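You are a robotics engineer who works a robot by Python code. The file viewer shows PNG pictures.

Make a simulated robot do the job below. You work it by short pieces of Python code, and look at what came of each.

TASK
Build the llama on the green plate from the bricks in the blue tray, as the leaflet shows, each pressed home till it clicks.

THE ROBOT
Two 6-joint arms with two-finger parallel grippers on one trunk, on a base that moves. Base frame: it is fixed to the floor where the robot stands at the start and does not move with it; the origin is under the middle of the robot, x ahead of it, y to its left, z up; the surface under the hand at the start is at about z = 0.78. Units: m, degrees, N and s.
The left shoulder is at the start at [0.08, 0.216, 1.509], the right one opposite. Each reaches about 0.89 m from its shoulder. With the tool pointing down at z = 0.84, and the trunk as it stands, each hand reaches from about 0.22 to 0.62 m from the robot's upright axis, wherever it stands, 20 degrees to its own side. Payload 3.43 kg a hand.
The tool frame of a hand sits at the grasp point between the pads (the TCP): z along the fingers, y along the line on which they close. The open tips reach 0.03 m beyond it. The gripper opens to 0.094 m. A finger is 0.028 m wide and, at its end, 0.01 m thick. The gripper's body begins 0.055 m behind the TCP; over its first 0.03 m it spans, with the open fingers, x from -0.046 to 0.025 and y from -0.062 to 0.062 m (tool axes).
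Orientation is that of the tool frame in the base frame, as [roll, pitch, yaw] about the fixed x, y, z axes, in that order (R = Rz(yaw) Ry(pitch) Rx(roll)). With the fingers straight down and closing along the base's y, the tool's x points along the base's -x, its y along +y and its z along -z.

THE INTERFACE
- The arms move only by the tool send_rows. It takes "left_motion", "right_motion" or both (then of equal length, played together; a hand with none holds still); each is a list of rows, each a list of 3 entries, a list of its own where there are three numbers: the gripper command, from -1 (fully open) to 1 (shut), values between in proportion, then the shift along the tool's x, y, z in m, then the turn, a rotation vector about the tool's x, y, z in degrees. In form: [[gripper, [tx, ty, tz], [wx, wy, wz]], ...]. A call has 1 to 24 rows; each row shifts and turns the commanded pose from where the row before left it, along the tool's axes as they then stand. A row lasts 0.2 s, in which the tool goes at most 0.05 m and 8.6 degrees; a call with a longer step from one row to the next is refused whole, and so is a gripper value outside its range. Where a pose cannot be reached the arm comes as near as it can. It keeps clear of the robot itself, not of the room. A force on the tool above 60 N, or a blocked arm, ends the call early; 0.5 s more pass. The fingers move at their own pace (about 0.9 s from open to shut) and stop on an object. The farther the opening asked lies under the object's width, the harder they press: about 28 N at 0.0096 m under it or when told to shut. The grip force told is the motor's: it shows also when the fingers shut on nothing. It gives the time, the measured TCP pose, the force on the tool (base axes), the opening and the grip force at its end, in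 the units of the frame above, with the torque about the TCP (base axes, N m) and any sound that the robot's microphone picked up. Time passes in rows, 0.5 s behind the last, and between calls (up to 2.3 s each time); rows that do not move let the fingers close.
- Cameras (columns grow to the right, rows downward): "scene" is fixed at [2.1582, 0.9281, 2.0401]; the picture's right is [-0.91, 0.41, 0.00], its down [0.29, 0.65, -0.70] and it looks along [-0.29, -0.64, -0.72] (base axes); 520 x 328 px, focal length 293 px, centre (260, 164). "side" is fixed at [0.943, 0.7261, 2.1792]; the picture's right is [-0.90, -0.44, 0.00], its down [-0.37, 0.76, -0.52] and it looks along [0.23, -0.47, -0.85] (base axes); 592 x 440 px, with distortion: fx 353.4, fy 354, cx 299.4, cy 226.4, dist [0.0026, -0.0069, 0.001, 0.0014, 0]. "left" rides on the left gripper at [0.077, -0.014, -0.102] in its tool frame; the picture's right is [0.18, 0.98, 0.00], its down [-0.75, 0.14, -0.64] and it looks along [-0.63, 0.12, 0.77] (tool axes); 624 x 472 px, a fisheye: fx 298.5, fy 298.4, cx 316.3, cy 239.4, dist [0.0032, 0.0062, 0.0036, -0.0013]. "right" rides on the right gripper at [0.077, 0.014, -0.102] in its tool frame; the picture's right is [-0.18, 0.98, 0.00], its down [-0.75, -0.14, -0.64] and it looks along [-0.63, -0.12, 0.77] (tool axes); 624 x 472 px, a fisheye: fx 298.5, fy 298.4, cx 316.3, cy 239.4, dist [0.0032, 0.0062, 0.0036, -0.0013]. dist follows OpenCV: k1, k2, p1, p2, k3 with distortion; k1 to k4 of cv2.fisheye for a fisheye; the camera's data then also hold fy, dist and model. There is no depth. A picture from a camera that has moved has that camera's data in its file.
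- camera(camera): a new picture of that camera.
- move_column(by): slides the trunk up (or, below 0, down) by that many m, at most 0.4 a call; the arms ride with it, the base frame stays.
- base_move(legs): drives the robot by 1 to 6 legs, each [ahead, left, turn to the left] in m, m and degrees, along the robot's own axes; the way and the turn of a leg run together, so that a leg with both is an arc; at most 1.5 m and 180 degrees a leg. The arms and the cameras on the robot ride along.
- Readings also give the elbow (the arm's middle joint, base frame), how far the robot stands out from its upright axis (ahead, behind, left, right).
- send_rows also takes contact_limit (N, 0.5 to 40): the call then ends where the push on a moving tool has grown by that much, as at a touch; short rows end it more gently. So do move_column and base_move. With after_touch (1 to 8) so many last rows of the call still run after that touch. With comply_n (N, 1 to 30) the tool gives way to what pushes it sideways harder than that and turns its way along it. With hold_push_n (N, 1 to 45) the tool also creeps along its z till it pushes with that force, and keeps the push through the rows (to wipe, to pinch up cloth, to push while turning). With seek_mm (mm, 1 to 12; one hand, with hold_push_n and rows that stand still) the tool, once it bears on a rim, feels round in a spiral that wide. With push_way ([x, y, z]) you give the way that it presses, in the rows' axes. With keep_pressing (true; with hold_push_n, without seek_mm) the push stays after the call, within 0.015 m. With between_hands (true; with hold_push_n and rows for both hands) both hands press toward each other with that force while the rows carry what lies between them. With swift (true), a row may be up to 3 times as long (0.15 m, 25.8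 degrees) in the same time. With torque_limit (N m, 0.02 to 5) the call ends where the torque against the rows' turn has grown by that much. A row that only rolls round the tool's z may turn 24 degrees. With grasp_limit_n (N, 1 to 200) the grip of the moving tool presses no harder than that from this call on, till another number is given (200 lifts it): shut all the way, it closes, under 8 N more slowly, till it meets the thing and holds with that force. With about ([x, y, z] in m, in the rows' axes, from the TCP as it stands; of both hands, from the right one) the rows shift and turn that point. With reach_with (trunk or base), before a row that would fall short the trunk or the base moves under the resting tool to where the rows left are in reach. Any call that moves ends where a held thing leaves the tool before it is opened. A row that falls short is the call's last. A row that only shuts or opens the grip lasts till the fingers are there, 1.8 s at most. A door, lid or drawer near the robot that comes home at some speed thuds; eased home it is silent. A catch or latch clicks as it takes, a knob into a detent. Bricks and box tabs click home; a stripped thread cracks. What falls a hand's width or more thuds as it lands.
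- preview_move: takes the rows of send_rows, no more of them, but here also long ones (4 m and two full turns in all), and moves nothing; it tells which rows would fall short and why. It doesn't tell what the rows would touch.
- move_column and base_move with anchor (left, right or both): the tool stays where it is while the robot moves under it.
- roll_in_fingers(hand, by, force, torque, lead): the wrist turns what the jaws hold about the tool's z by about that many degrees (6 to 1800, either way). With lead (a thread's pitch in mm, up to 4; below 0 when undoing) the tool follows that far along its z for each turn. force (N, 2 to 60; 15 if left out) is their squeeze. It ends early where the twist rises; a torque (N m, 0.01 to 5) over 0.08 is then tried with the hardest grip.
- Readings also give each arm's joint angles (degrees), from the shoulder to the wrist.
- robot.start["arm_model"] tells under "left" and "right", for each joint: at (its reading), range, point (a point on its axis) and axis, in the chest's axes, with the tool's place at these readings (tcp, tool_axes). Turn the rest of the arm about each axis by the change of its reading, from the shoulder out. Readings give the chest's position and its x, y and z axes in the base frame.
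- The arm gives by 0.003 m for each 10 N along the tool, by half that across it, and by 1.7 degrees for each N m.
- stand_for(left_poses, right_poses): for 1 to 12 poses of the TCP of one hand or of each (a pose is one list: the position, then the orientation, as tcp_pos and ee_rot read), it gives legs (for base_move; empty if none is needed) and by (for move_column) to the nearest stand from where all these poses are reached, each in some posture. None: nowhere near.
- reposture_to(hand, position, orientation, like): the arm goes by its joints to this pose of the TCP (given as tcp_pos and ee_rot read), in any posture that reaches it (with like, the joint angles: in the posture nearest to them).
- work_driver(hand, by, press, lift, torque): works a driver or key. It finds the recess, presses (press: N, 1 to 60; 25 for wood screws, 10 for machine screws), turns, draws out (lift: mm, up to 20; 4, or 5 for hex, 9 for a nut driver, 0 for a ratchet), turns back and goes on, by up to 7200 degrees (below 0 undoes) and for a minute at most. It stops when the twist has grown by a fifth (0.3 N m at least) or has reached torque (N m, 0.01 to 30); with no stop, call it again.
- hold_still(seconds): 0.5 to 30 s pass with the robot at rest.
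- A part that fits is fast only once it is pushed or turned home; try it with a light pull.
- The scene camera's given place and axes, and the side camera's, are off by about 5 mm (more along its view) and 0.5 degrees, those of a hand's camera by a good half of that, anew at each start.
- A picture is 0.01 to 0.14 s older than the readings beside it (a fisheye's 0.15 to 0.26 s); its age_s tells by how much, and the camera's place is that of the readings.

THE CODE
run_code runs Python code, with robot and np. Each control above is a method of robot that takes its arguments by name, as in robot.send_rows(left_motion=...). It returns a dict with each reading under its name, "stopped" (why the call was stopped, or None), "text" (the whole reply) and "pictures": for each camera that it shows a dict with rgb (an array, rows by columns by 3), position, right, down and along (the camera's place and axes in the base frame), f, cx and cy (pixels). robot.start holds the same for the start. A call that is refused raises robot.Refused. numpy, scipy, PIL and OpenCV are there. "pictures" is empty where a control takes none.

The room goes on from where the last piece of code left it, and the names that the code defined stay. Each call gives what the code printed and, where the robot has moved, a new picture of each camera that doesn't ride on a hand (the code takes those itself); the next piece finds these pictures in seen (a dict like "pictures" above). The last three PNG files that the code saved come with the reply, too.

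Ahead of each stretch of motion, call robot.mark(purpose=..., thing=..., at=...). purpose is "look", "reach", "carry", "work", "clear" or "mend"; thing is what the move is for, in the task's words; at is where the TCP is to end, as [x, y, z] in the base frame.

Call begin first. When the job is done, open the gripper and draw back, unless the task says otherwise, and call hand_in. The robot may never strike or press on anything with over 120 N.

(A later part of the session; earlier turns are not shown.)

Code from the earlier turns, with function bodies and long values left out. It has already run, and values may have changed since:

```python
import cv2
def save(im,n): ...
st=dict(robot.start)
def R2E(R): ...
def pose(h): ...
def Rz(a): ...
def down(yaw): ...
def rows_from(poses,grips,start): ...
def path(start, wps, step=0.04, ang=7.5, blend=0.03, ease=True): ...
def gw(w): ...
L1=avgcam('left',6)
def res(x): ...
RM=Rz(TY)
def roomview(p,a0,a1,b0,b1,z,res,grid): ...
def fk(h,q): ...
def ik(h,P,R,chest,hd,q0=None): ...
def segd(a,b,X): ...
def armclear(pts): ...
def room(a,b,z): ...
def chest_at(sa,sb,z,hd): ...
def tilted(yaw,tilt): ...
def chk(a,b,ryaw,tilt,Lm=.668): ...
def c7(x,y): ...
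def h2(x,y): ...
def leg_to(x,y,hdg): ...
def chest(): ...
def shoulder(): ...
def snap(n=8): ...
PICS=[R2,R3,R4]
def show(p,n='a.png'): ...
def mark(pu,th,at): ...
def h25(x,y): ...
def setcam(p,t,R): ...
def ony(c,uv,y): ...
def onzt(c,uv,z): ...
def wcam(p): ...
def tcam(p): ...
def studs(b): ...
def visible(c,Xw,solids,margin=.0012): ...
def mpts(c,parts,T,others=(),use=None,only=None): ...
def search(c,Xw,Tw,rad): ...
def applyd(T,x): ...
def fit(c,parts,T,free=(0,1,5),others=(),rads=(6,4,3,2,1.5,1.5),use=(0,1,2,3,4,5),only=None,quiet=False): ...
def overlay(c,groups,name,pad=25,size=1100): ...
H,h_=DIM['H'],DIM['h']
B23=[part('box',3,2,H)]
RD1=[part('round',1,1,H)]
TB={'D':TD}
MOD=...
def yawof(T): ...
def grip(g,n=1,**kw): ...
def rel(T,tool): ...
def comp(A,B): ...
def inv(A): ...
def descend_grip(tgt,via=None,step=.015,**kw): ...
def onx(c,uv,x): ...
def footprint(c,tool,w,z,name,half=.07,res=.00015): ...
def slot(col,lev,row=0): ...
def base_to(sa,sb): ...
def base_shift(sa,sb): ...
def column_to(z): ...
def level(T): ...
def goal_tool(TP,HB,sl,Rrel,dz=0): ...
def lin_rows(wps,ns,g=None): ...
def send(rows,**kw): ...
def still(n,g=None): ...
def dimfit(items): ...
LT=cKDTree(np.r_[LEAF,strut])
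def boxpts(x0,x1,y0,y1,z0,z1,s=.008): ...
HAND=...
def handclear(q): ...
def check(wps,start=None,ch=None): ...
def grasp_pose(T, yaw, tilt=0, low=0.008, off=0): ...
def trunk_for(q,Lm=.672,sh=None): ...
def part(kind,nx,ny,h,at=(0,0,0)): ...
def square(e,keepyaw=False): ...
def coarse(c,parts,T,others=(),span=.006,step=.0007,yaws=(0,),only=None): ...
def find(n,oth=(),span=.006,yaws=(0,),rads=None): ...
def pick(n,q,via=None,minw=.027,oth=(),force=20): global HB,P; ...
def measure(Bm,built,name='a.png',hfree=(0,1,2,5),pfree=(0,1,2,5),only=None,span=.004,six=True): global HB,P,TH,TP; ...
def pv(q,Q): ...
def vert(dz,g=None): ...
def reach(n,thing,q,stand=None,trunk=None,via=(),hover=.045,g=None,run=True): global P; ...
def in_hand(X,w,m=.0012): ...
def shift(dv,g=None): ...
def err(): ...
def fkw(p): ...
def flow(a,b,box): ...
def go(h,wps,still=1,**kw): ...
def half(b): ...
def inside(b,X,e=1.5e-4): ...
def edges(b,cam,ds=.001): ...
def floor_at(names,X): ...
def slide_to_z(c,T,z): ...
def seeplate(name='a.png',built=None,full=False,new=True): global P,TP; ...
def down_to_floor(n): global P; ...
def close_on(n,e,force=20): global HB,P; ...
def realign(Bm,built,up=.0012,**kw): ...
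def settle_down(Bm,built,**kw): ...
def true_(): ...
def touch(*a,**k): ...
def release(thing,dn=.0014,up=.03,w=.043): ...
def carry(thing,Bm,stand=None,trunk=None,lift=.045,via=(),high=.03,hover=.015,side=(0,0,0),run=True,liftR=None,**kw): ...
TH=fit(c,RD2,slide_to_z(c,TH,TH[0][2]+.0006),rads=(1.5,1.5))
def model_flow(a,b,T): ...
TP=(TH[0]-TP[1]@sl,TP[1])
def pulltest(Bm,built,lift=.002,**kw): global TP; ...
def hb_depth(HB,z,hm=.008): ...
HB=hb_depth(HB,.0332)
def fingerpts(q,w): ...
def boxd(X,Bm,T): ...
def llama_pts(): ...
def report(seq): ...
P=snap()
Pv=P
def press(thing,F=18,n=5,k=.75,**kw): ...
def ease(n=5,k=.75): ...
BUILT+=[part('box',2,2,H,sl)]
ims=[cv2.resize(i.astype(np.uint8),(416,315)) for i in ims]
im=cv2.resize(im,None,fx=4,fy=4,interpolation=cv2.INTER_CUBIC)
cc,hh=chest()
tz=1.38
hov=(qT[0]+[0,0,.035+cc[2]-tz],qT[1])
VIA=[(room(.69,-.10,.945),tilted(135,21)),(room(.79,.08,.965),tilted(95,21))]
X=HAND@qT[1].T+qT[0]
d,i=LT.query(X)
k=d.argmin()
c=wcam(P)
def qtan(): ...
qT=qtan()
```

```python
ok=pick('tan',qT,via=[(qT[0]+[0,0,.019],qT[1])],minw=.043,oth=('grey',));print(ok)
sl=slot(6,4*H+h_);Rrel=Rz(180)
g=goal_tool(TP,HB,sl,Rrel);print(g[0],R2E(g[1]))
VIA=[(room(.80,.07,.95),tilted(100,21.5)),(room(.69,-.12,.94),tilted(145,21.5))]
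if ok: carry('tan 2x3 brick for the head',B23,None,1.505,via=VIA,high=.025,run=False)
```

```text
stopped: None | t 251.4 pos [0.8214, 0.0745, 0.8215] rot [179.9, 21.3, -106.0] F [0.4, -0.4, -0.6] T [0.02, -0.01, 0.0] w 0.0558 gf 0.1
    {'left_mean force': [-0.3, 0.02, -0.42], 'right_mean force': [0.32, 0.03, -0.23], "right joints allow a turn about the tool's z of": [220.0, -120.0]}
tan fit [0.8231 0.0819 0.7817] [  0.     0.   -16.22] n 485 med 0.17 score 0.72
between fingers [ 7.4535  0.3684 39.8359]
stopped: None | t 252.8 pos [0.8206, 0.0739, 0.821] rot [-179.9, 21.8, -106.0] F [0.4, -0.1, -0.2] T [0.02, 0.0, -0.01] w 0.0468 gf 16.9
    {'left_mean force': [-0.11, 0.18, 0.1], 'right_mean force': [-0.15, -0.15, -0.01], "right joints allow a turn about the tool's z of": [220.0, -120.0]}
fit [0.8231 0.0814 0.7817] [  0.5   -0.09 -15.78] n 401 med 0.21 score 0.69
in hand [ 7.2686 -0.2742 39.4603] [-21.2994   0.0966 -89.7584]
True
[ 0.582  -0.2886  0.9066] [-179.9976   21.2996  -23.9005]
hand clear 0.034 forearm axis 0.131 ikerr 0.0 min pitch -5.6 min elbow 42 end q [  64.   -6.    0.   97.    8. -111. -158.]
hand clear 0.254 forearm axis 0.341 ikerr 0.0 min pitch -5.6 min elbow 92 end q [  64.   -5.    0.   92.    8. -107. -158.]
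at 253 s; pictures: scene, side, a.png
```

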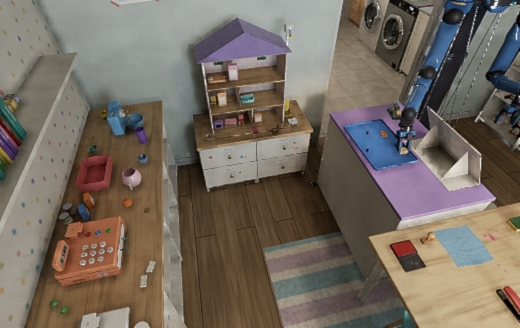

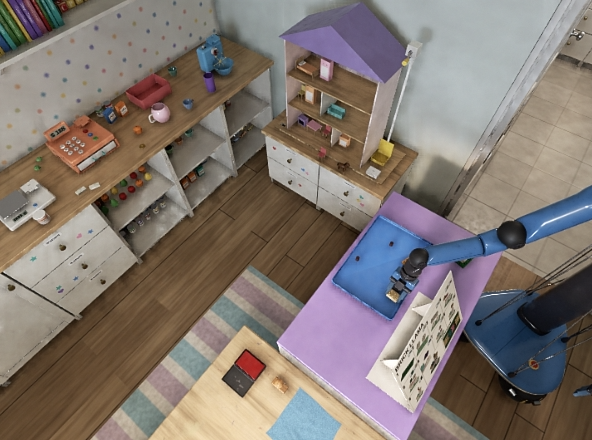

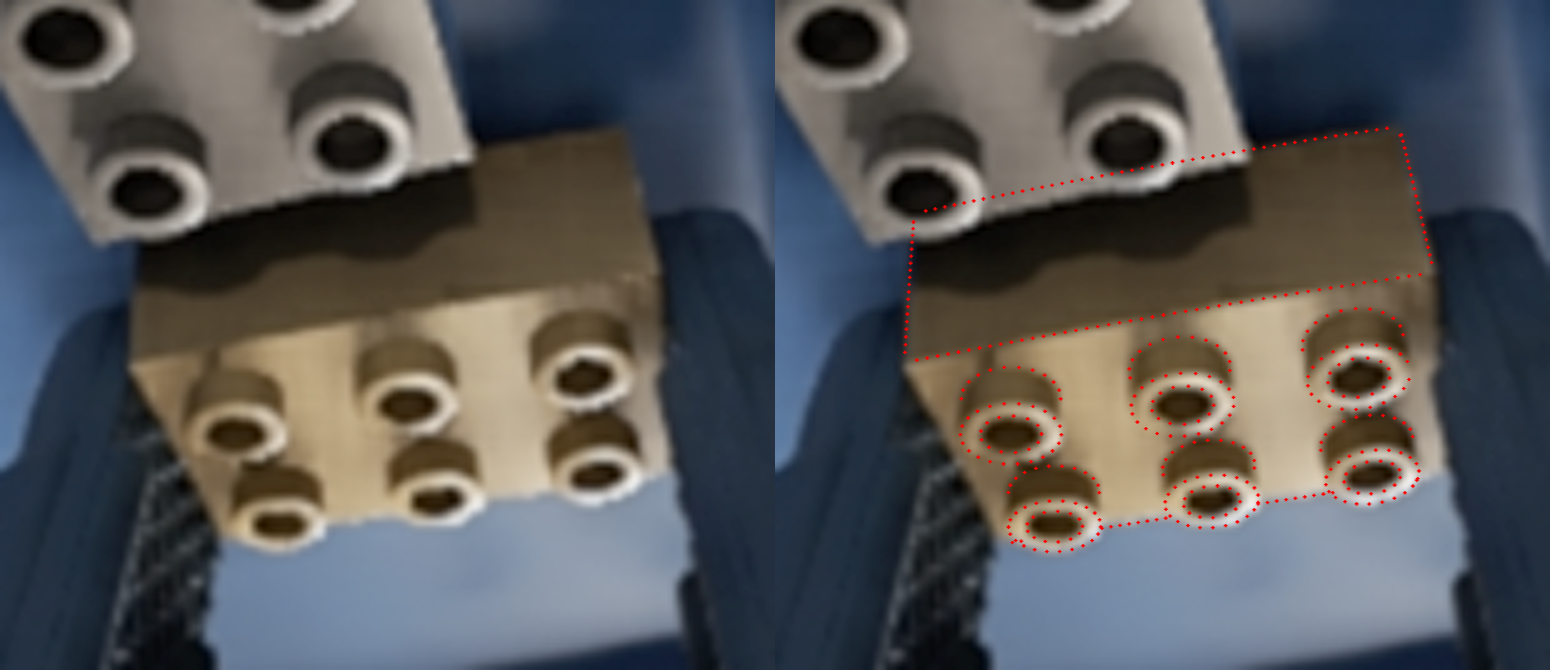

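```python
print(carry('tan 2x3 brick for the head',B23,None,1.505,via=VIA,high=.025,hover=.013))
```

```text
hand clear 0.034 forearm axis 0.131 ikerr 0.0 min pitch -5.6 min elbow 42 end q [  64.   -6.    0.   97.    8. -111. -158.]
hand clear 0.254 forearm axis 0.341 ikerr 0.0 min pitch -5.6 min elbow 92 end q [  64.   -5.    0.   92.    8. -107. -158.]
stopped: None | t 254.9 pos [0.8198, 0.0748, 0.9444] rot [-179.9, 21.8, -106.0] F [0.0, 0.3, 1.1] T [0.0, -0.03, 0.03] w 0.0468 gf 16.3
chest [0.103, -0.2666, 1.5027]
14 every row is in reach | forearm axis to leaflet 0.130
stopped: None | t 258.4 pos [0.5818, -0.2883, 0.9208] rot [-179.9, 21.2, -24.0] F [-0.3, 0.7, -0.6] T [0.01, 0.03, -0.01] w 0.0468 gf 16.2
    {'left_mean force': [0.39, -0.33, -0.19], 'right_mean force': [-0.1, -0.28, -0.1], "right joints allow a turn about the tool's z of": [330.0, -10.0]}
fit [ 0.5748 -0.2847  0.881 ] [-0.1  -0.09 65.97] n 438 med 0.27 score 0.56
fit [ 0.5752 -0.2849  0.8811] [-0.91 -0.01 66.02] n 436 med 0.24 score 0.63
fit [ 0.5908 -0.2483  0.7859] [   0.      0.   -113.42] n 2991 med 0.35 score 0.47
fit [ 0.5909 -0.2483  0.7856] [   0.37   -0.08 -113.35] n 2988 med 0.34 score 0.49
in hand [ 7.0871 -0.4001 39.9847] [-21.3      0.0045 -89.996 ] | off slot mm [-0.2454 -0.2311 11.8592] [ 0.1     0.0905 -0.6128]
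True
at 258 s; pictures: scene, side, a.png
```

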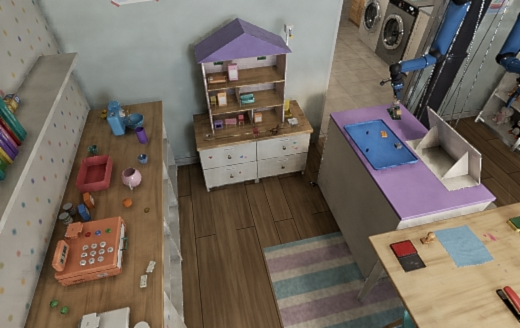

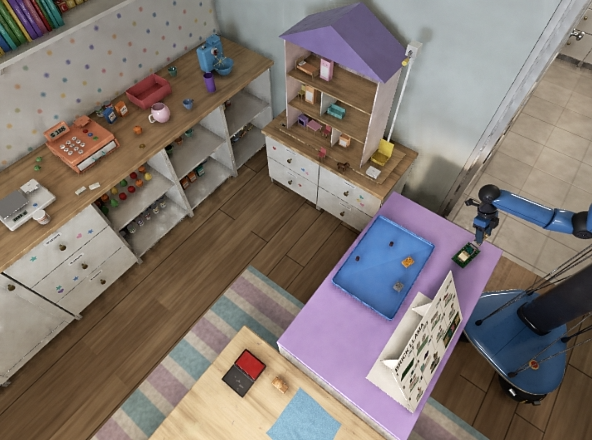

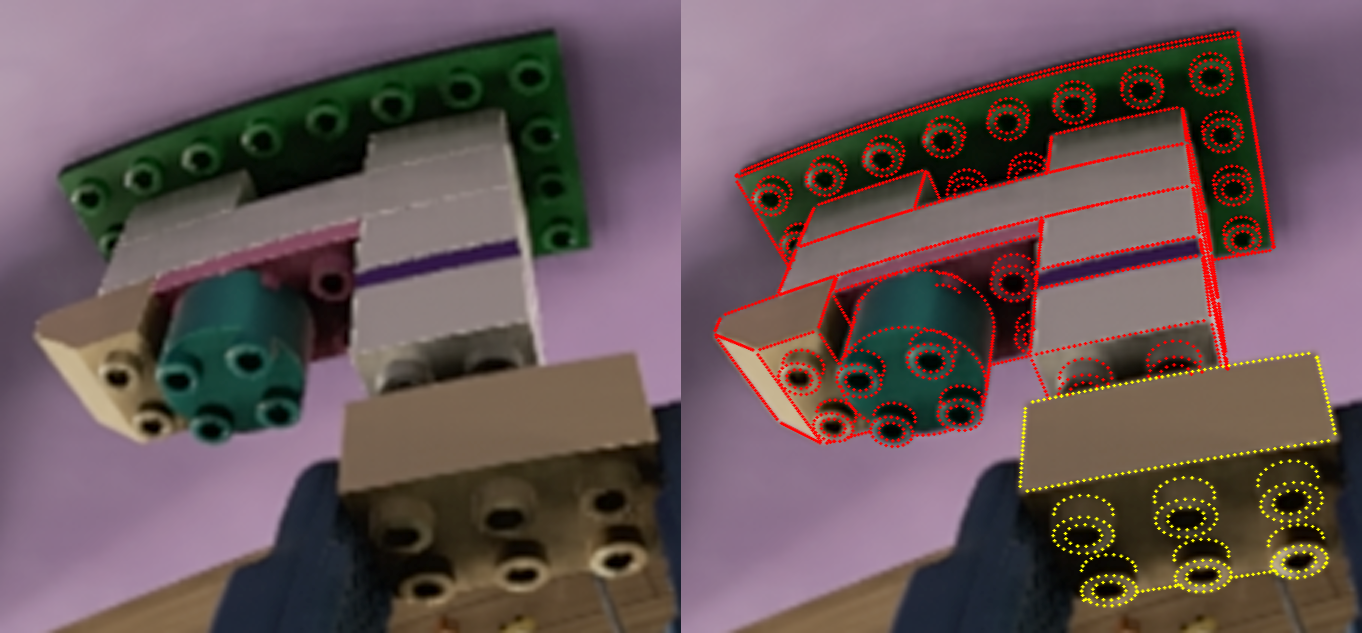

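```python
print(touch(B23,BUILT))
```

```text
stopped: stopped in row 7 (right hand): the force on the tool changed by as much as was asked; the commanded pose now lies on the row's line, as far along as the tool got | t 260.5 pos [0.5824, -0.2904, 0.9117] rot [-179.9, 21.2, -23.6] F [0.7, -0.9, 0.8] T [0.02, 0.01, 0.03] w 0.0468 gf 16.7
    {"right joints allow a turn about the tool's z of": [330.0, -10.0], 'stopped in row 7 (right hand)': "the force on the tool changed by as much as was asked; the commanded pose now lies on the row's line, as far along as the tool got"}
fit [ 0.5755 -0.2869  0.8719] [-0.1  -0.09 66.37] n 437 med 0.30 score 0.56
fit [ 0.5909 -0.25    0.7851] [   0.      0.   -113.51] n 2881 med 0.36 score 0.46
in hand [ 7.1316 -0.3937 39.8954] [-21.3      0.0051 -89.9944] | off slot mm [-0.0207  0.5108  3.6278] [ 0.1     0.0905 -0.1197]
True
at 260 s; pictures: scene, side, a.png
```

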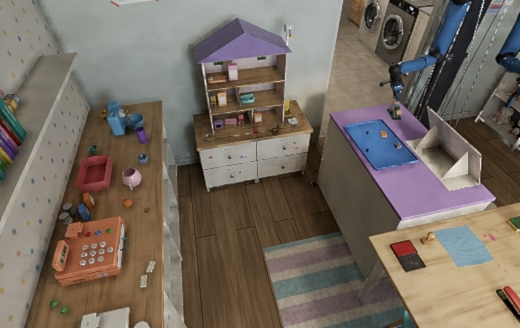

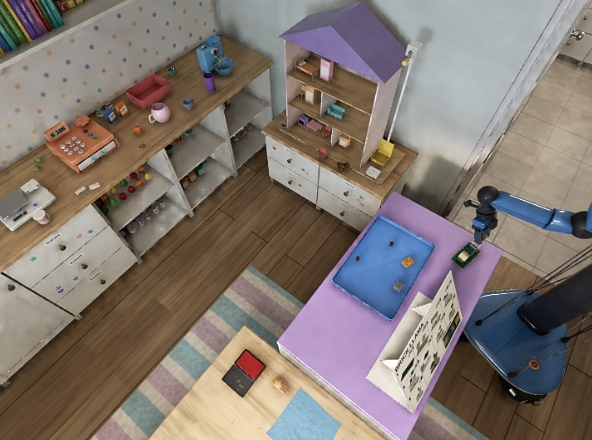

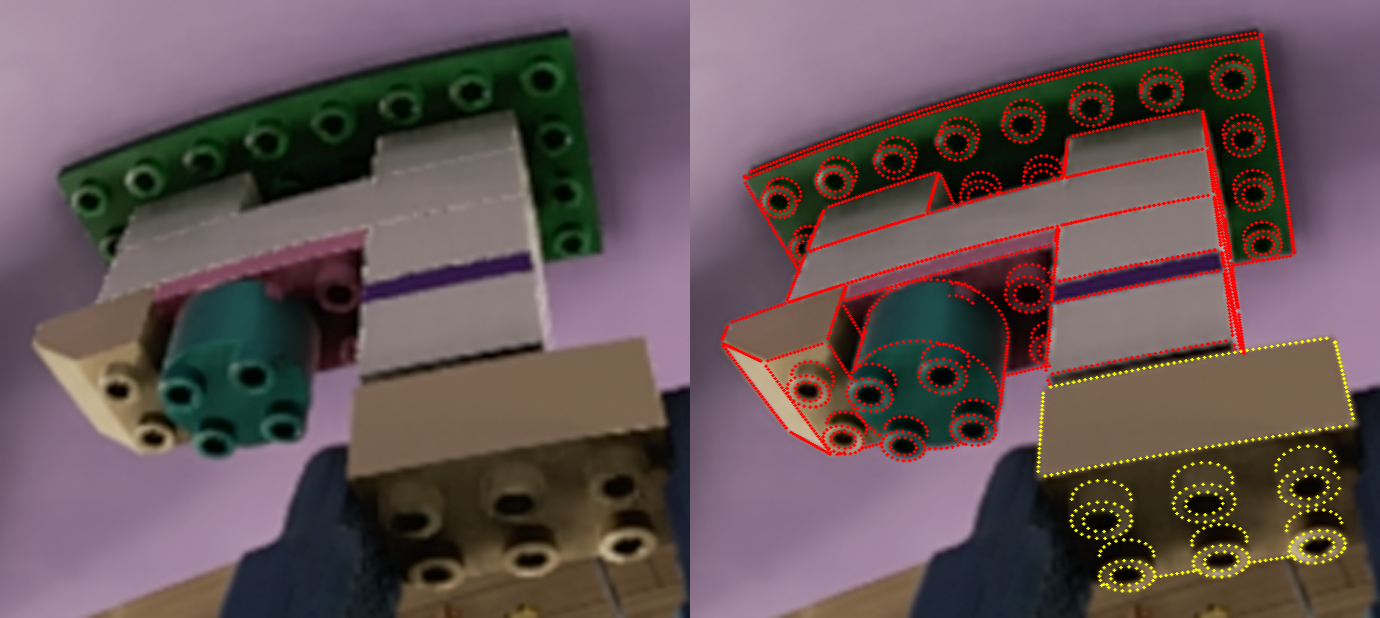

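```python
r=press('tan 2x3 brick for the head',21,6,k=.8);print(r.get('heard'));measure(B23,BUILT,span=.002)
```

```text
stopped: None | t 262.0 pos [0.5825, -0.2906, 0.9112] rot [-179.8, 21.6, -23.5] F [-0.6, -1.6, 19.1] T [0.15, 0.28, -0.01] w 0.0466 gf 27.3
    {'left_mean force': [-0.03, -0.17, 0.25], 'right_mean force': [0.51, -1.27, 17.76], "right joints allow a turn about the tool's z of": [330.0, -10.0]}
None
fit [ 0.5756 -0.287   0.8717] [ 0.3  -0.18 66.35] n 436 med 0.24 score 0.62
fit [ 0.5757 -0.2871  0.8717] [ 0.08 -0.2  66.3 ] n 436 med 0.24 score 0.62
fit [ 0.5908 -0.2502  0.7851] [   0.      0.   -113.59] n 2883 med 0.38 score 0.46
fit [ 0.5908 -0.2502  0.7848] [   0.43   -0.16 -113.5 ] n 2879 med 0.34 score 0.49
in hand [ 7.3384 -0.381  39.6225] [-21.3003  -0.0273 -90.0761] | off slot mm [-0.1744  0.8242  3.3335] [-0.3001  0.1833 -0.0693]
at 262 s; pictures: scene, side, a.png
```

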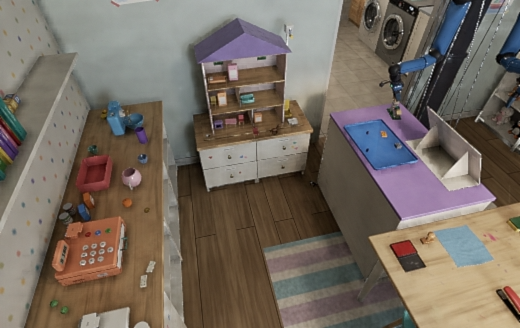

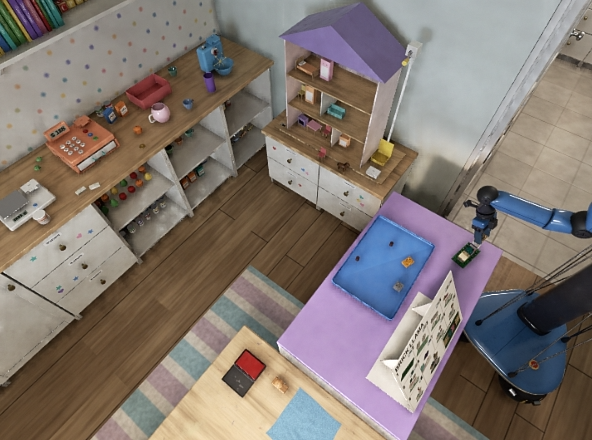

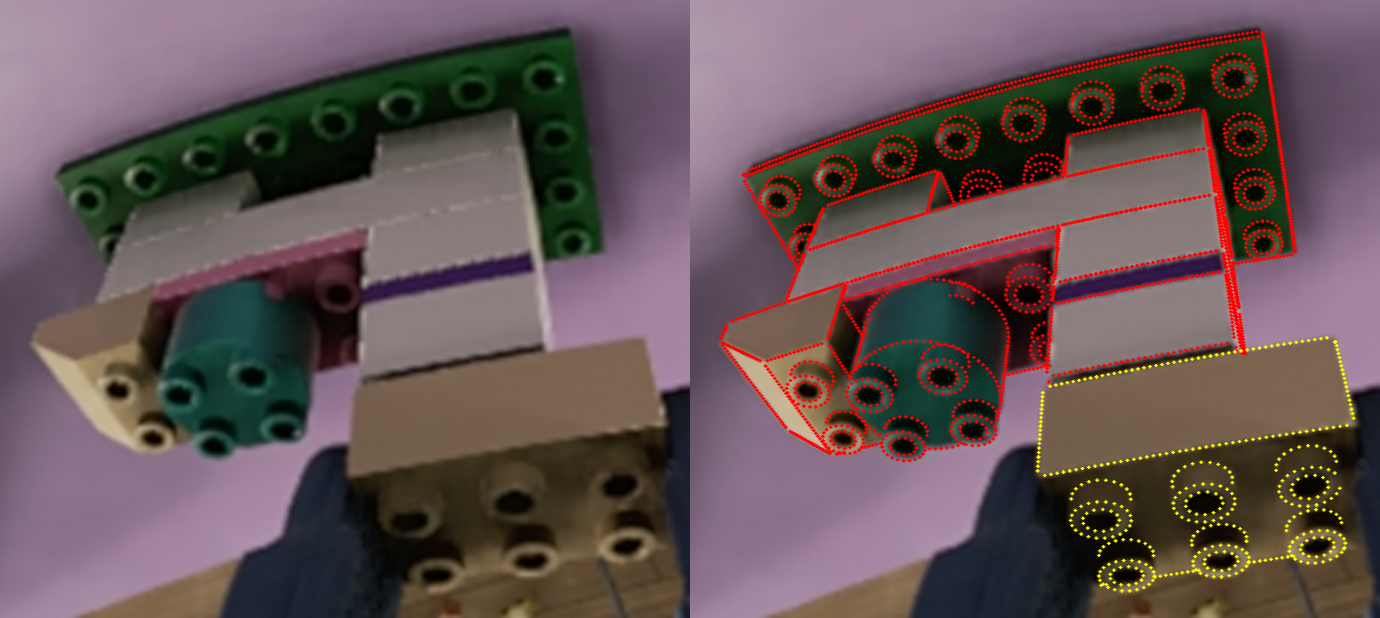

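```python
def uperp():
    e=(rel(TH,TP)[0]-sl);d=TP[1].T@(wcam(P)['position']-TH[0]);a=np.arctan2(d[1],d[2]);return 1000*(e[2]*np.sin(a)-e[1]*np.cos(a)),np.degrees(a)
print(uperp())
mark('mend','tan 2x3 brick for the head',goal_tool(TP,HB,sl,Rrel)[0])
ease(4);F=st['right_wrist_force'][2];k0=fk('right',st['right_joint angles'])[1]
send([shift(np.array([0,0,.0016+max(0,F)/2200])+TP[1]@[0,-.0013,0])]+still(3))
print(TP[1].T@(fk('right',st['right_joint angles'])[1]-k0)*1000)
measure(B23,BUILT,span=.002,six=False);print(uperp())
```

```text
(np.float64(1.8869354103121037), np.float64(47.22150529188395))
stopped: None | t 263.1 pos [0.5822, -0.2901, 0.9114] rot [-180.0, 21.3, -23.6] F [0.4, 0.0, 0.6] T [0.0, 0.03, 0.01] w 0.0466 gf 27.5
    {'left_mean force': [0.21, -0.13, -0.07], 'right_mean force': [-0.07, -0.6, 4.82], "right joints allow a turn about the tool's z of": [330.0, -10.0]}
stopped: None | t 264.0 pos [0.582, -0.2885, 0.9125] rot [-180.0, 21.3, -23.6] F [0.4, 0.2, 0.2] T [0.05, -0.02, 0.0] w 0.0466 gf 27.6
    {'left_mean force': [-0.15, 0.06, 0.15], 'right_mean force': [0.21, -0.17, -0.29], "right joints allow a turn about the tool's z of": [330.0, -10.0]}
[-1.0309 -0.0967  2.1327]
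fit [ 0.5752 -0.2851  0.8729] [-0.    0.   66.37] n 437 med 0.24 score 0.62
fit [ 0.5914 -0.249   0.7843] [   0.      0.   -113.53] n 2903 med 0.38 score 0.47
in hand [ 7.2913 -0.3934 39.6931] [-21.3003  -0.0077 -90.0259] | off slot mm [-0.4779 -0.4688  5.3968] [ 0.0003 -0.0023 -0.0924]
(np.float64(4.261387202866612), np.float64(46.90919836405563))
at 264 s; pictures: scene, side, a.png
```

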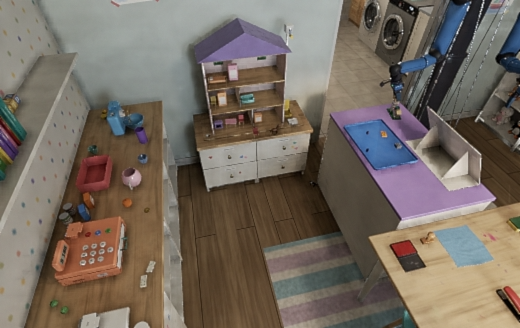

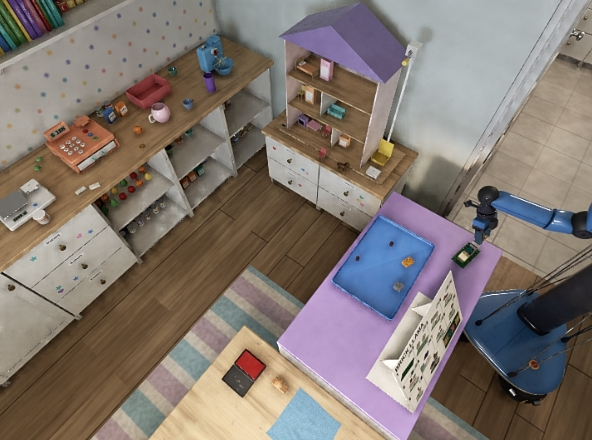

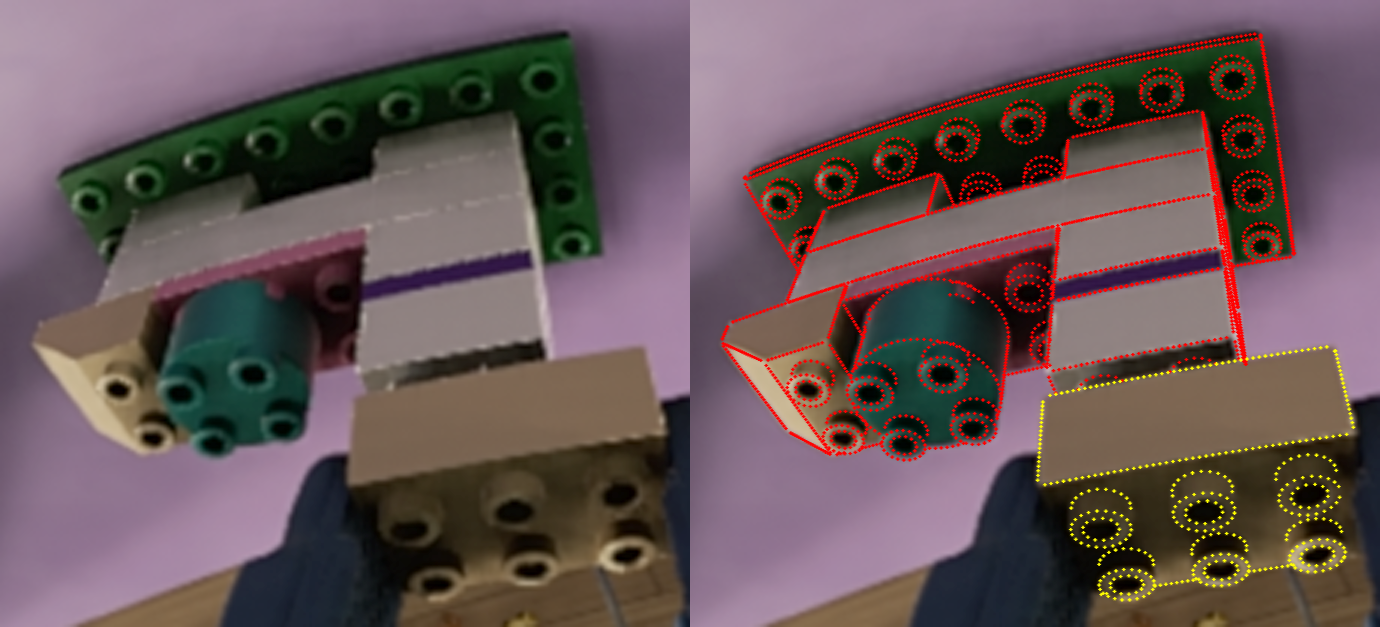

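```python
send([shift(np.array([0,0,-.0013])+TP[1]@[.0001,-.00003,0])]*5,contact_limit=3.5)
measure(B23,BUILT,span=.002,six=False);print(uperp())
```

```text
stopped: stopped in row 5 (right hand): the force on the tool changed by as much as was asked; the commanded pose now lies on the row's line, as far along as the tool got | t 265.5 pos [0.5802, -0.2879, 0.9103] rot [-179.9, 21.3, -23.6] F [-0.1, 0.9, 0.2] T [0.0, -0.01, -0.03] w 0.0466 gf 27.1
    {"right joints allow a turn about the tool's z of": [330.0, -10.0], 'stopped in row 5 (right hand)': "the force on the tool changed by as much as was asked; the commanded pose now lies on the row's line, as far along as the tool got"}
fit [ 0.5734 -0.2844  0.8707] [-0.   -0.09 66.29] n 436 med 0.23 score 0.62
fit [ 0.59   -0.2482  0.785 ] [   0.      0.   -113.17] n 2887 med 0.35 score 0.48
in hand [ 7.324  -0.391  39.6318] [-21.3004  -0.0241 -90.068 ] | off slot mm [-0.1638 -0.9351  2.5489] [ 0.0002  0.0909 -0.543 ]
(np.float64(2.499851522379149), np.float64(46.888715307819695))
at 266 s; pictures: scene, side, a.png
```

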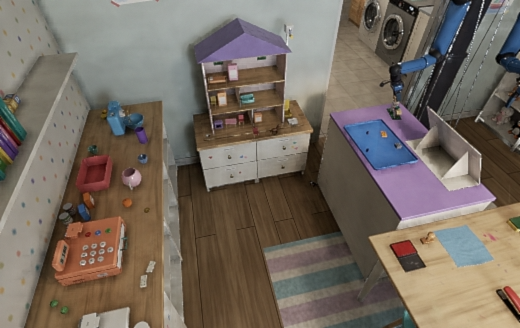

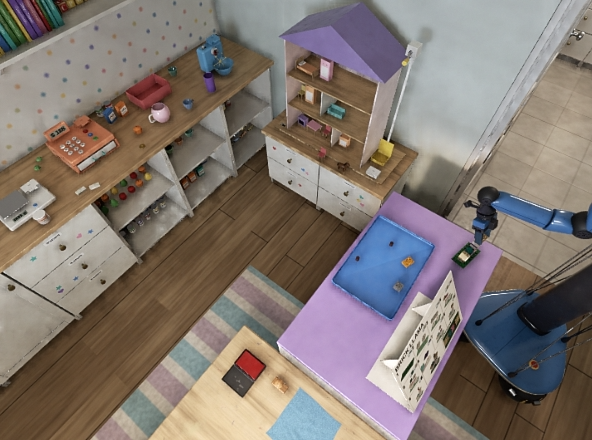

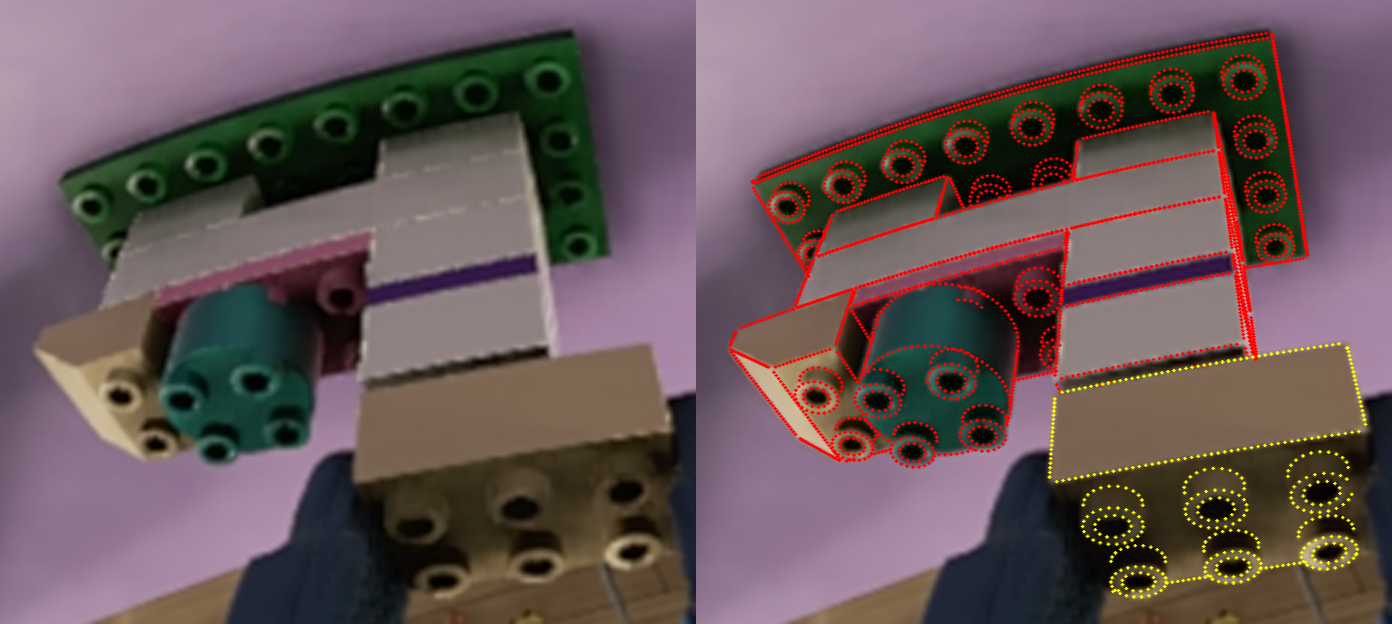

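```python
r=press('tan 2x3 brick for the head',22,6,k=.78);print(r.get('heard'));measure(B23,BUILT,span=.002);print(uperp())
```

```text
stopped: None | t 266.9 pos [0.5804, -0.288, 0.9074] rot [-179.7, 21.2, -23.5] F [-1.4, -0.5, 21.9] T [0.1, 0.14, 0.01] w 0.0466 gf 27.6
    {'left_mean force': [0.01, 0.0, -0.21], 'right_mean force': [-0.64, -1.08, 15.91], "right joints allow a turn about the tool's z of": [330.0, -10.0], 'heard': 'click'}
click
fit [ 0.5736 -0.2844  0.8677] [-0.1  -0.28 66.44] n 437 med 0.25 score 0.62
fit [ 0.5735 -0.2844  0.8677] [ 0.02 -0.13 66.6 ] n 436 med 0.25 score 0.62
fit [ 0.5904 -0.2482  0.7854] [   0.     0.  -113.1] n 2862 med 0.38 score 0.46
fit [ 0.5905 -0.2482  0.785 ] [   0.52   -0.11 -113.06] n 2866 med 0.37 score 0.48
in hand [ 7.1657 -0.3919 39.8328] [-21.2998   0.0203 -89.9536] | off slot mm [-0.1139 -1.3473 -0.9153] [ 0.0998  0.2776 -0.4539]
(np.float64(0.25452139921022787), np.float64(46.8186839082164))
at 267 s; pictures: scene, side, a.png
```

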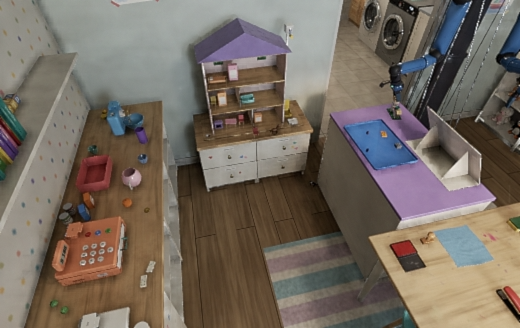

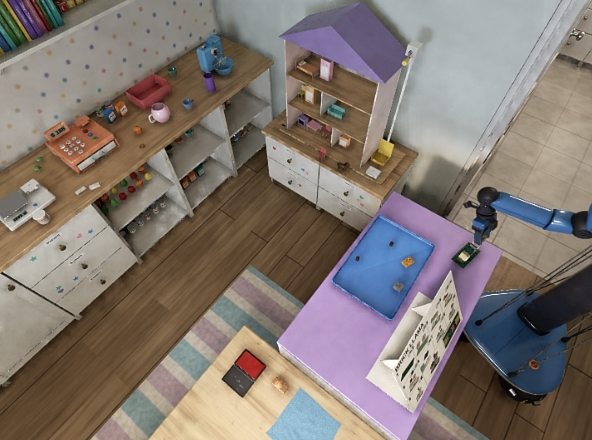

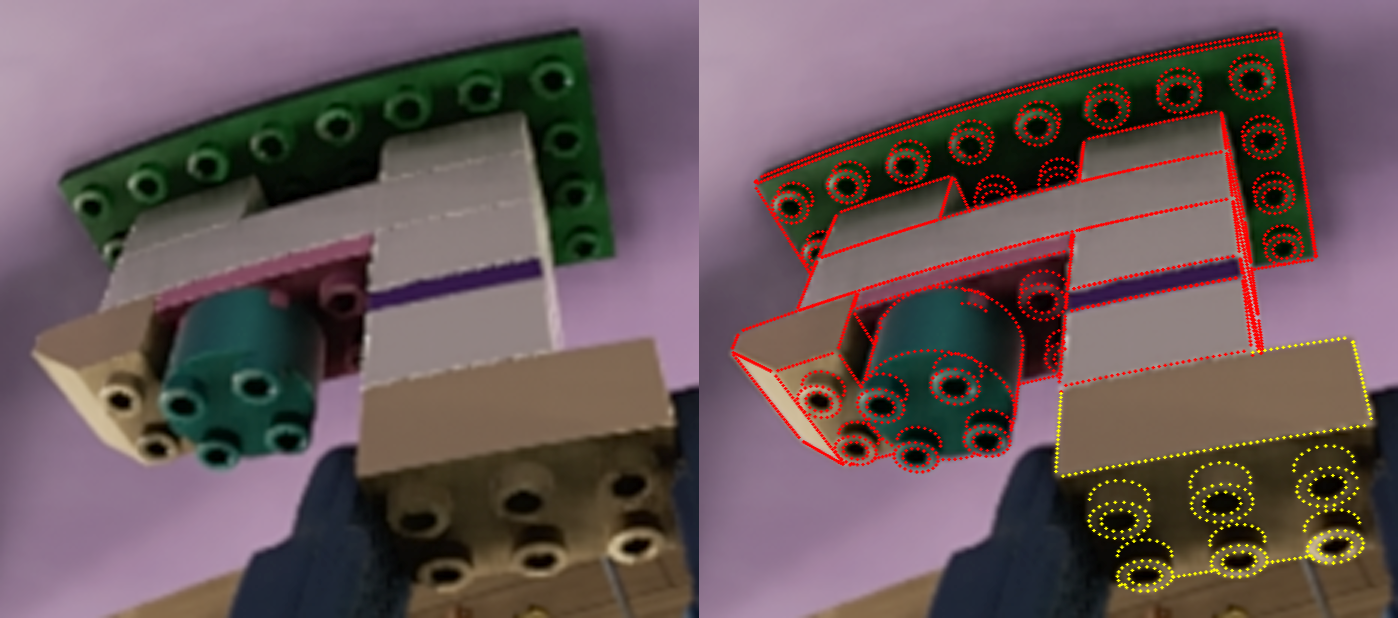

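```python
u0=uperp()[0];pulltest(B23,BUILT,lift=.0028);u1=uperp()[0];print(u0,u1)
if abs(u1-u0)<.4:
    release('tan 2x3 brick for the head',dn=.0028,up=.027,w=.058);BUILT+=[part('box',3,2,H,sl)];seeplate('b.png')
```

```text
stopped: None | t 267.9 pos [0.5803, -0.2876, 0.9075] rot [-179.9, 21.1, -23.5] F [-0.7, -0.7, 0.3] T [0.07, 0.01, 0.04] w 0.0466 gf 28.0
    {'left_mean force': [-0.16, -0.28, 0.14], 'right_mean force': [-0.11, -0.75, 5.49], "right joints allow a turn about the tool's z of": [330.0, -10.0]}
stopped: None | t 268.6 pos [0.5797, -0.289, 0.9086] rot [-180.0, 21.1, -23.5] F [-0.4, 0.2, -1.6] T [-0.02, -0.01, 0.0] w 0.0466 gf 27.0
    {'left_mean force': [-0.18, 0.24, 0.48], 'right_mean force': [-0.14, -0.22, -0.59], "right joints allow a turn about the tool's z of": [330.0, -10.0]}
fit [ 0.5728 -0.2856  0.8688] [-0.2   0.   66.54] n 437 med 0.23 score 0.64
fit [ 0.5897 -0.2497  0.7863] [   0.      0.   -112.99] n 2863 med 0.42 score 0.42
in hand [ 7.14   -0.4134 39.8894] [-21.2998   0.0157 -89.9654] | off slot mm [-0.4318 -1.5401 -0.7337] [ 0.1998 -0.0022 -0.4718]
pull: brick moved 0.18 mm on the model, hand rose 2.3 mm, Fz -0.6 flow [-0.074  -0.3413]
0.25452139921022787 0.5222325241710041
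stopped: None | t 270.6 pos [0.5801, -0.2878, 0.9345] rot [-180.0, 21.1, -23.5] F [-0.3, 0.6, -0.4] T [-0.01, 0.03, -0.01] w 0.058 gf 0.0
    {"right joints allow a turn about the tool's z of": [330.0, -10.0]}
fit [ 0.5903 -0.2493  0.7854] [   0.      0.   -113.14] n 3337 med 0.38 score 0.47
at 271 s; pictures: scene, side, a.png, b.png
```

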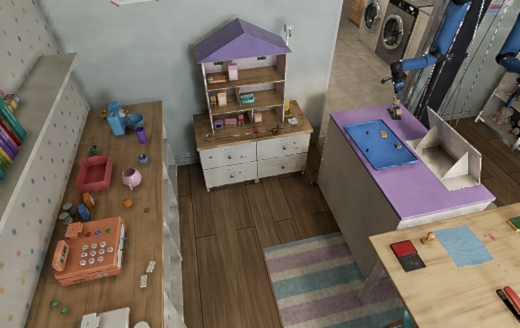

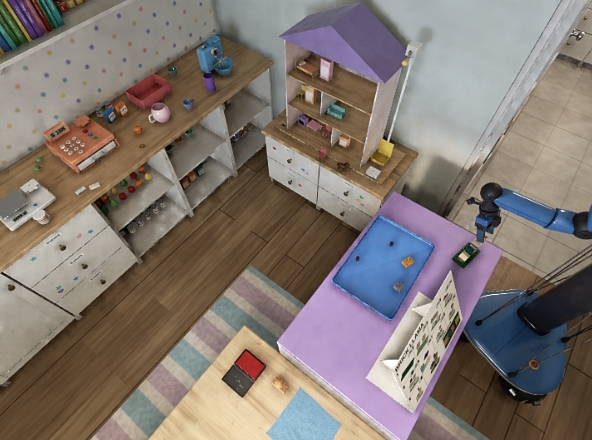

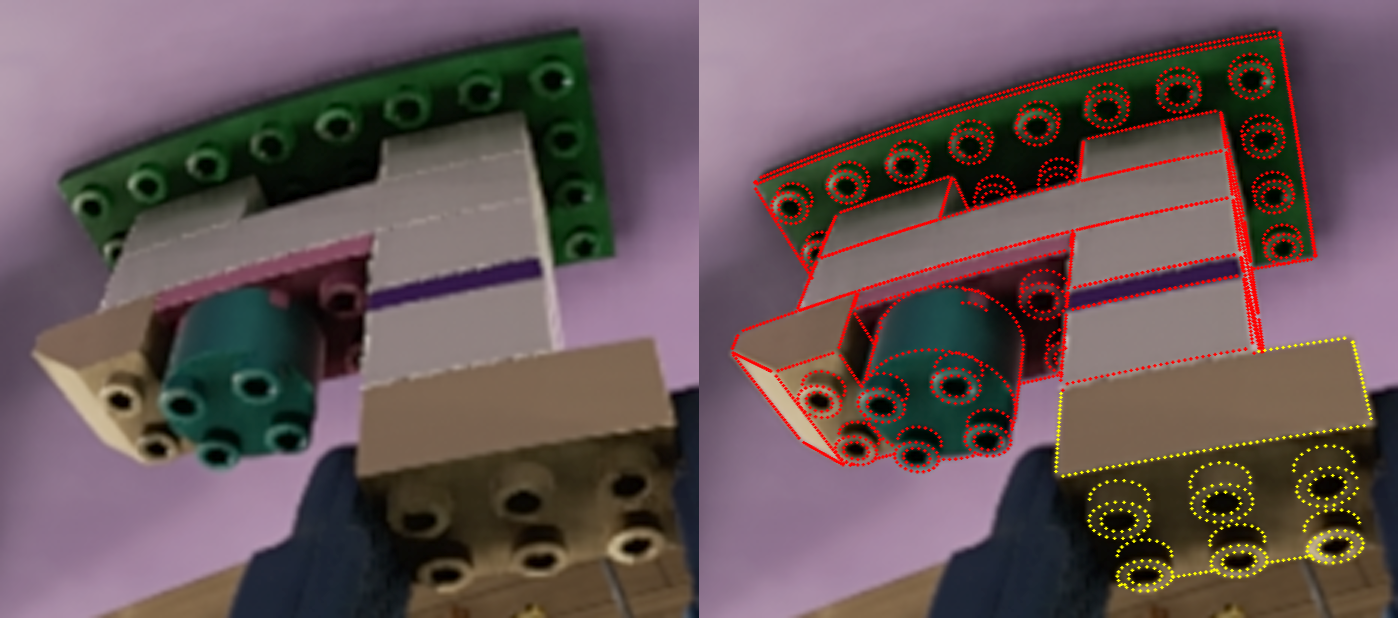

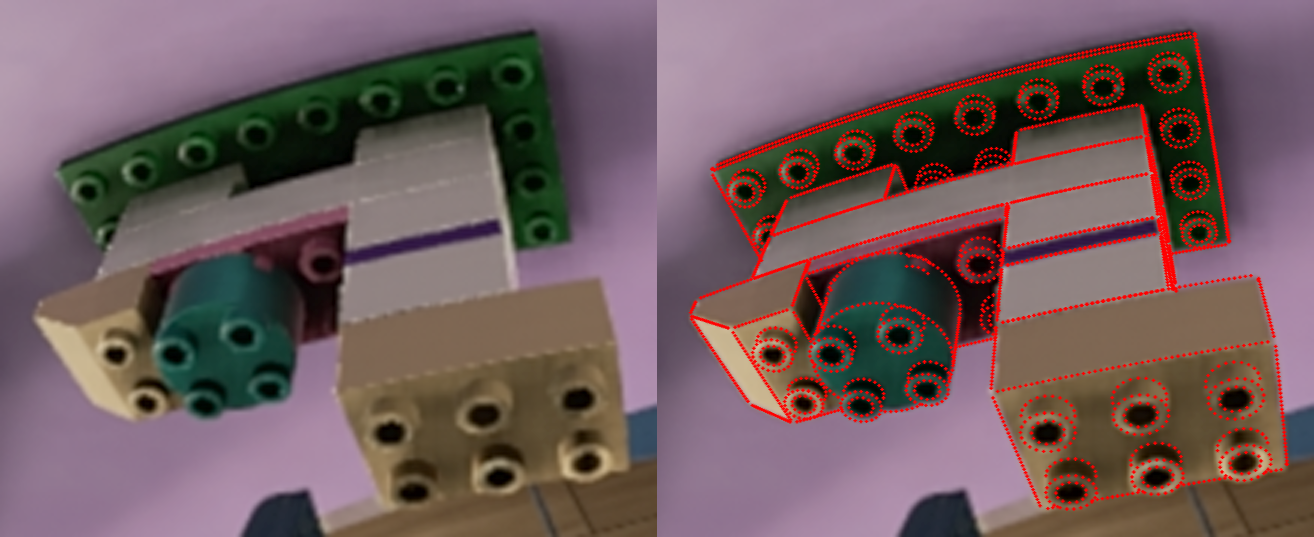

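```python
cc,hh=chest();yE=yawof(TP)+90
for sa,sb in((.387,-.035),(.385,-.025),(.375,-.035),(.37,-.03)):
    d=base_shift(sa,sb)
    for row,off in((.5,0),(-.5,.004)):
        T=(TP[0]+TP[1]@slot(5,5*H+h_,row),TP[1]);q=grasp_pose(T,yE,0,.008,off)
        ps=[(room(.75,-.27,.96),down(60)),(q[0]-d+[0,0,.035],q[1]),(q[0]-d+[0,0,.012],q[1]),(q[0]-d,q[1]),(q[0]-d-[0,0,.006],q[1])]
        r=robot.preview_move(right_motion=rows_from(ps,[0]*len(ps),pose('right')))
        print((sa,sb),row,(RM.T@q[0]).round(3),'%.3f'%trunk_for(q,sh=room(sa,sb,1.3))[0],ik('right',*q,cc+d,hh)[0].round(),r['text'][:230])
    for n in('e1','e2'):
        q=grasp_pose((np.r_[TB[n][0][:2],.782],TB[n][1]),0,0,.008);dd,tz=trunk_for(q,sh=room(sa,sb,1.3));print('   ',n,'%.3f %.3f'%(dd,tz),end=' ')
        report([((q[0]+[0,0,z],q[1]),np.r_[(cc+d)[:2],tz]) for z in(0,.02,.04)])
```

```text
(0.387, -0.035) 0.5 [ 0.63  -0.157  0.924] 0.272 [ 99. -13.   0. 108.  -0. -94. -15.] every row is in reach
(0.387, -0.035) -0.5 [ 0.61  -0.152  0.924] 0.252 [100. -16.   0. 110.  -0. -94. -16.] right hand would fall short: row 2, 3, 4, 5 (row 2: the arm would meet the robot's body; short by 0.023 m and 11.0 degrees; no clear posture reaches the last pose from here; it does with the base 0.0 m ahead and 0.1 to the left; i
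    e1 0.649 1.198 hand 0.184 forearm-leaflet 0.087 arm-llama 0.249 elbow z 1.043 ikerr 0.0 [  53.   59.    0.   34.   -0. -100.    8.] [ 53.  59.   0.  41.  -0. -93.   8.]
    e2 0.534 1.433 hand 0.173 forearm-leaflet 0.158 arm-llama 0.263 elbow z 1.147 ikerr 0.0 [ 66.  32.   0.  34.  -0. -82.  -5.] [ 66.  37.   0.  50.  -0. -71.  -5.]
(0.385, -0.025) 0.5 [ 0.63  -0.157  0.924] 0.278 [100. -12.   0. 107.  -0. -95. -16.] every row is in reach
(0.385, -0.025) -0.5 [ 0.61  -0.152  0.924] 0.259 [102. -15.   0. 109.  -0. -94. -17.] right hand would fall short: row 2, 3, 4, 5 (row 2: the arm would meet the robot's body; short by 0.016 m and 8.0 degrees; no clear posture reaches the last pose from here; it does with the base 0.0 m ahead and 0.1 to the left; it
    e1 0.648 1.203 hand 0.184 forearm-leaflet 0.081 arm-llama 0.253 elbow z 1.045 ikerr 0.0 [  54.   58.    0.   34.   -0. -100.    7.] [ 54.  59.   0.  41.  -0. -93.   7.]
    e2 0.535 1.432 hand 0.173 forearm-leaflet 0.154 arm-llama 0.265 elbow z 1.146 ikerr 0.0 [ 67.  32.   0.  34.  -0. -82.  -6.] [ 67.  37.   0.  50.  -0. -71.  -6.]
(0.375, -0.035) 0.5 [ 0.63  -0.157  0.924] 0.283 [ 98. -12.   0. 106.  -0. -95. -13.] every row is in reach
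(0.375, -0.035) -0.5 [ 0.61  -0.152  0.924] 0.263 [ 99. -15.   0. 109.  -0. -94. -14.] right hand would fall short: row 2, 3, 4, 5 (row 2: the arm would meet the robot's body; short by 0.007 m and 3.0 degrees; the last pose is in reach with the trunk moved by -0.1 m; with reach_with the robot looks for a place from 
    e1 0.661 1.148 hand 0.184 forearm-leaflet 0.091 arm-llama 0.229 elbow z 1.020 ikerr 0.0 [  53.   64.    0.   34.   -0. -104.    8.] [ 53.  65.   0.  39.  -0. -98.   8.]
    e2 0.546 1.417 hand 0.173 forearm-leaflet 0.156 arm-llama 0.259 elbow z 1.139 ikerr 0.0 [ 66.  34.   0.  34.  -0. -83.  -5.] [ 66.  38.   0.  49.  -0. -72.  -5.]
(0.37, -0.03) 0.5 [ 0.63  -0.157  0.924] 0.289 [ 98. -11.   0. 105.  -0. -95. -14.] every row is in reach
(0.37, -0.03) -0.5 [ 0.61  -0.152  0.924] 0.270 [ 99. -14.   0. 108.  -0. -94. -15.] every row is in reach
    e1 0.664 1.129 hand 0.184 forearm-leaflet 0.091 arm-llama 0.222 elbow z 1.011 ikerr 0.0 [  54.   65.    0.   34.   -0. -105.    7.] [ 54.  67.   0.  38.  -0. -99.   7.]
    e2 0.550 1.411 hand 0.173 forearm-leaflet 0.154 arm-llama 0.257 elbow z 1.136 ikerr 0.0 [ 67.  35.   0.  34.  -0. -84.  -5.] [ 67.  39.   0.  49.  -0. -73.  -5.]
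at 271 s; pictures: scene, side
```

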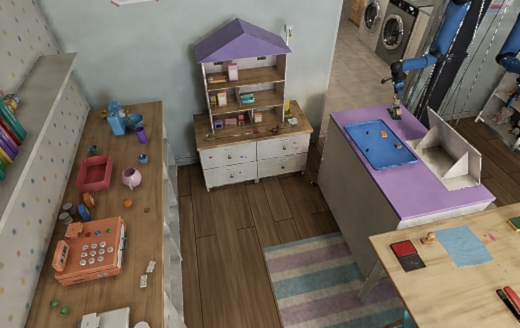

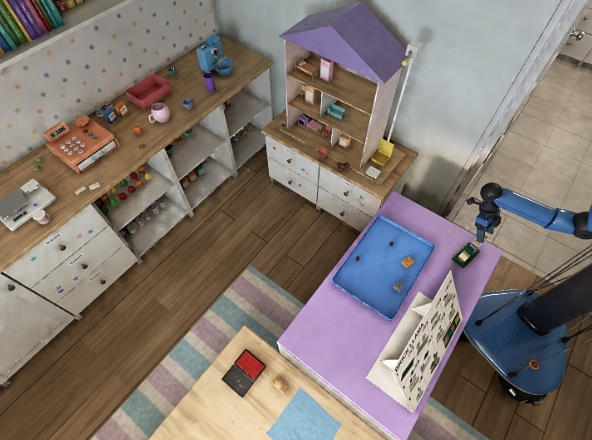

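```python
cc,hh=chest();SB=(.379,-.014);d=base_shift(*SB)
P=Pv
for n in('e2','e1'):
    T=find(n);TB[n]=slide_to_z(wcam(P),T,.782);print(TB[n][0],RM.T@TB[n][0])
qE=grasp_pose(TB['e2'],62,0,.008);print(trunk_for(qE,sh=room(*SB,1.3)));tz=1.425
w=[(qE[0]-d+[0,0,.035+cc[2]-tz],qE[1])]
report([(q,cc) for q in path(pose('right'),w)])
mark('reach','first brown round brick (ear)',qE[0])
if go('right',w,preview=True) and not go('right',w,step=.045,ang=8.3,g=gw(.03),still=0)['stopped'] and not base_to(*SB)['stopped'] and not column_to(tz)['stopped']:
    P=snap();show(P,'b.png');T=find('e2',span=.008);overlay(wcam(P),[(RD1,T)],'a.png',25);find('orange')
```

```text
e2 fit [ 0.9061 -0.1516  0.782 ] [  0.     0.   -11.06] n 133 med 0.20 score 0.69
[ 0.9061 -0.1516  0.782 ] [0.9183 0.0251 0.782 ]
e1 fit [ 1.0222 -0.0111  0.776 ] [  0.     0.   -11.06] n 134 med 0.18 score 0.66
[ 1.0145 -0.0178  0.782 ] [0.999  0.1772 0.782 ]
(np.float64(0.5407262569590516), np.float64(1.4239976378815467))
hand 0.254 forearm-leaflet 0.349 arm-llama 0.227 elbow z 1.139 ikerr 0.0 [  64.   -5.    0.   47.   -0. -113. -154.] [ 69.  34.   0.  99.   9. -81. -69.]
15 every row is in reach | forearm axis to leaflet 0.349
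stopped: None | t 273.7 pos [0.8691, -0.3665, 0.9305] rot [179.6, -0.1, -117.8] F [0.8, 0.1, -0.2] T [0.01, 0.0, 0.05] w 0.0297 gf 0.0
    {"right joints allow a turn about the tool's z of": [240.0, -100.0]}
stopped: None | t 276.2 pos [0.9041, -0.1551, 0.9308] rot [179.6, 0.1, -117.8] F [-0.4, -0.4, 0.6] T [0.01, 0.0, 0.0] w 0.0297 gf 0.1
shoulder [ 0.3764 -0.0179  1.5043] 72.2195102170134
stopped: None | t 277.7 pos [0.9054, -0.1528, 0.8518] rot [179.6, 0.1, -117.7] F [0.2, -0.1, 0.5] T [0.0, -0.04, -0.02] w 0.0297 gf 0.0
chest [0.1385, -0.0527, 1.4249]
e2 fit [ 0.9052 -0.1522  0.7862] [  0.     0.   -11.06] n 140 med 0.16 score 0.72
orange fit [ 0.8129 -0.0996  0.7826] [ 0.    0.   60.07] n 536 med 0.17 score 0.80
at 278 s; pictures: scene, side, b.png, a.png
```

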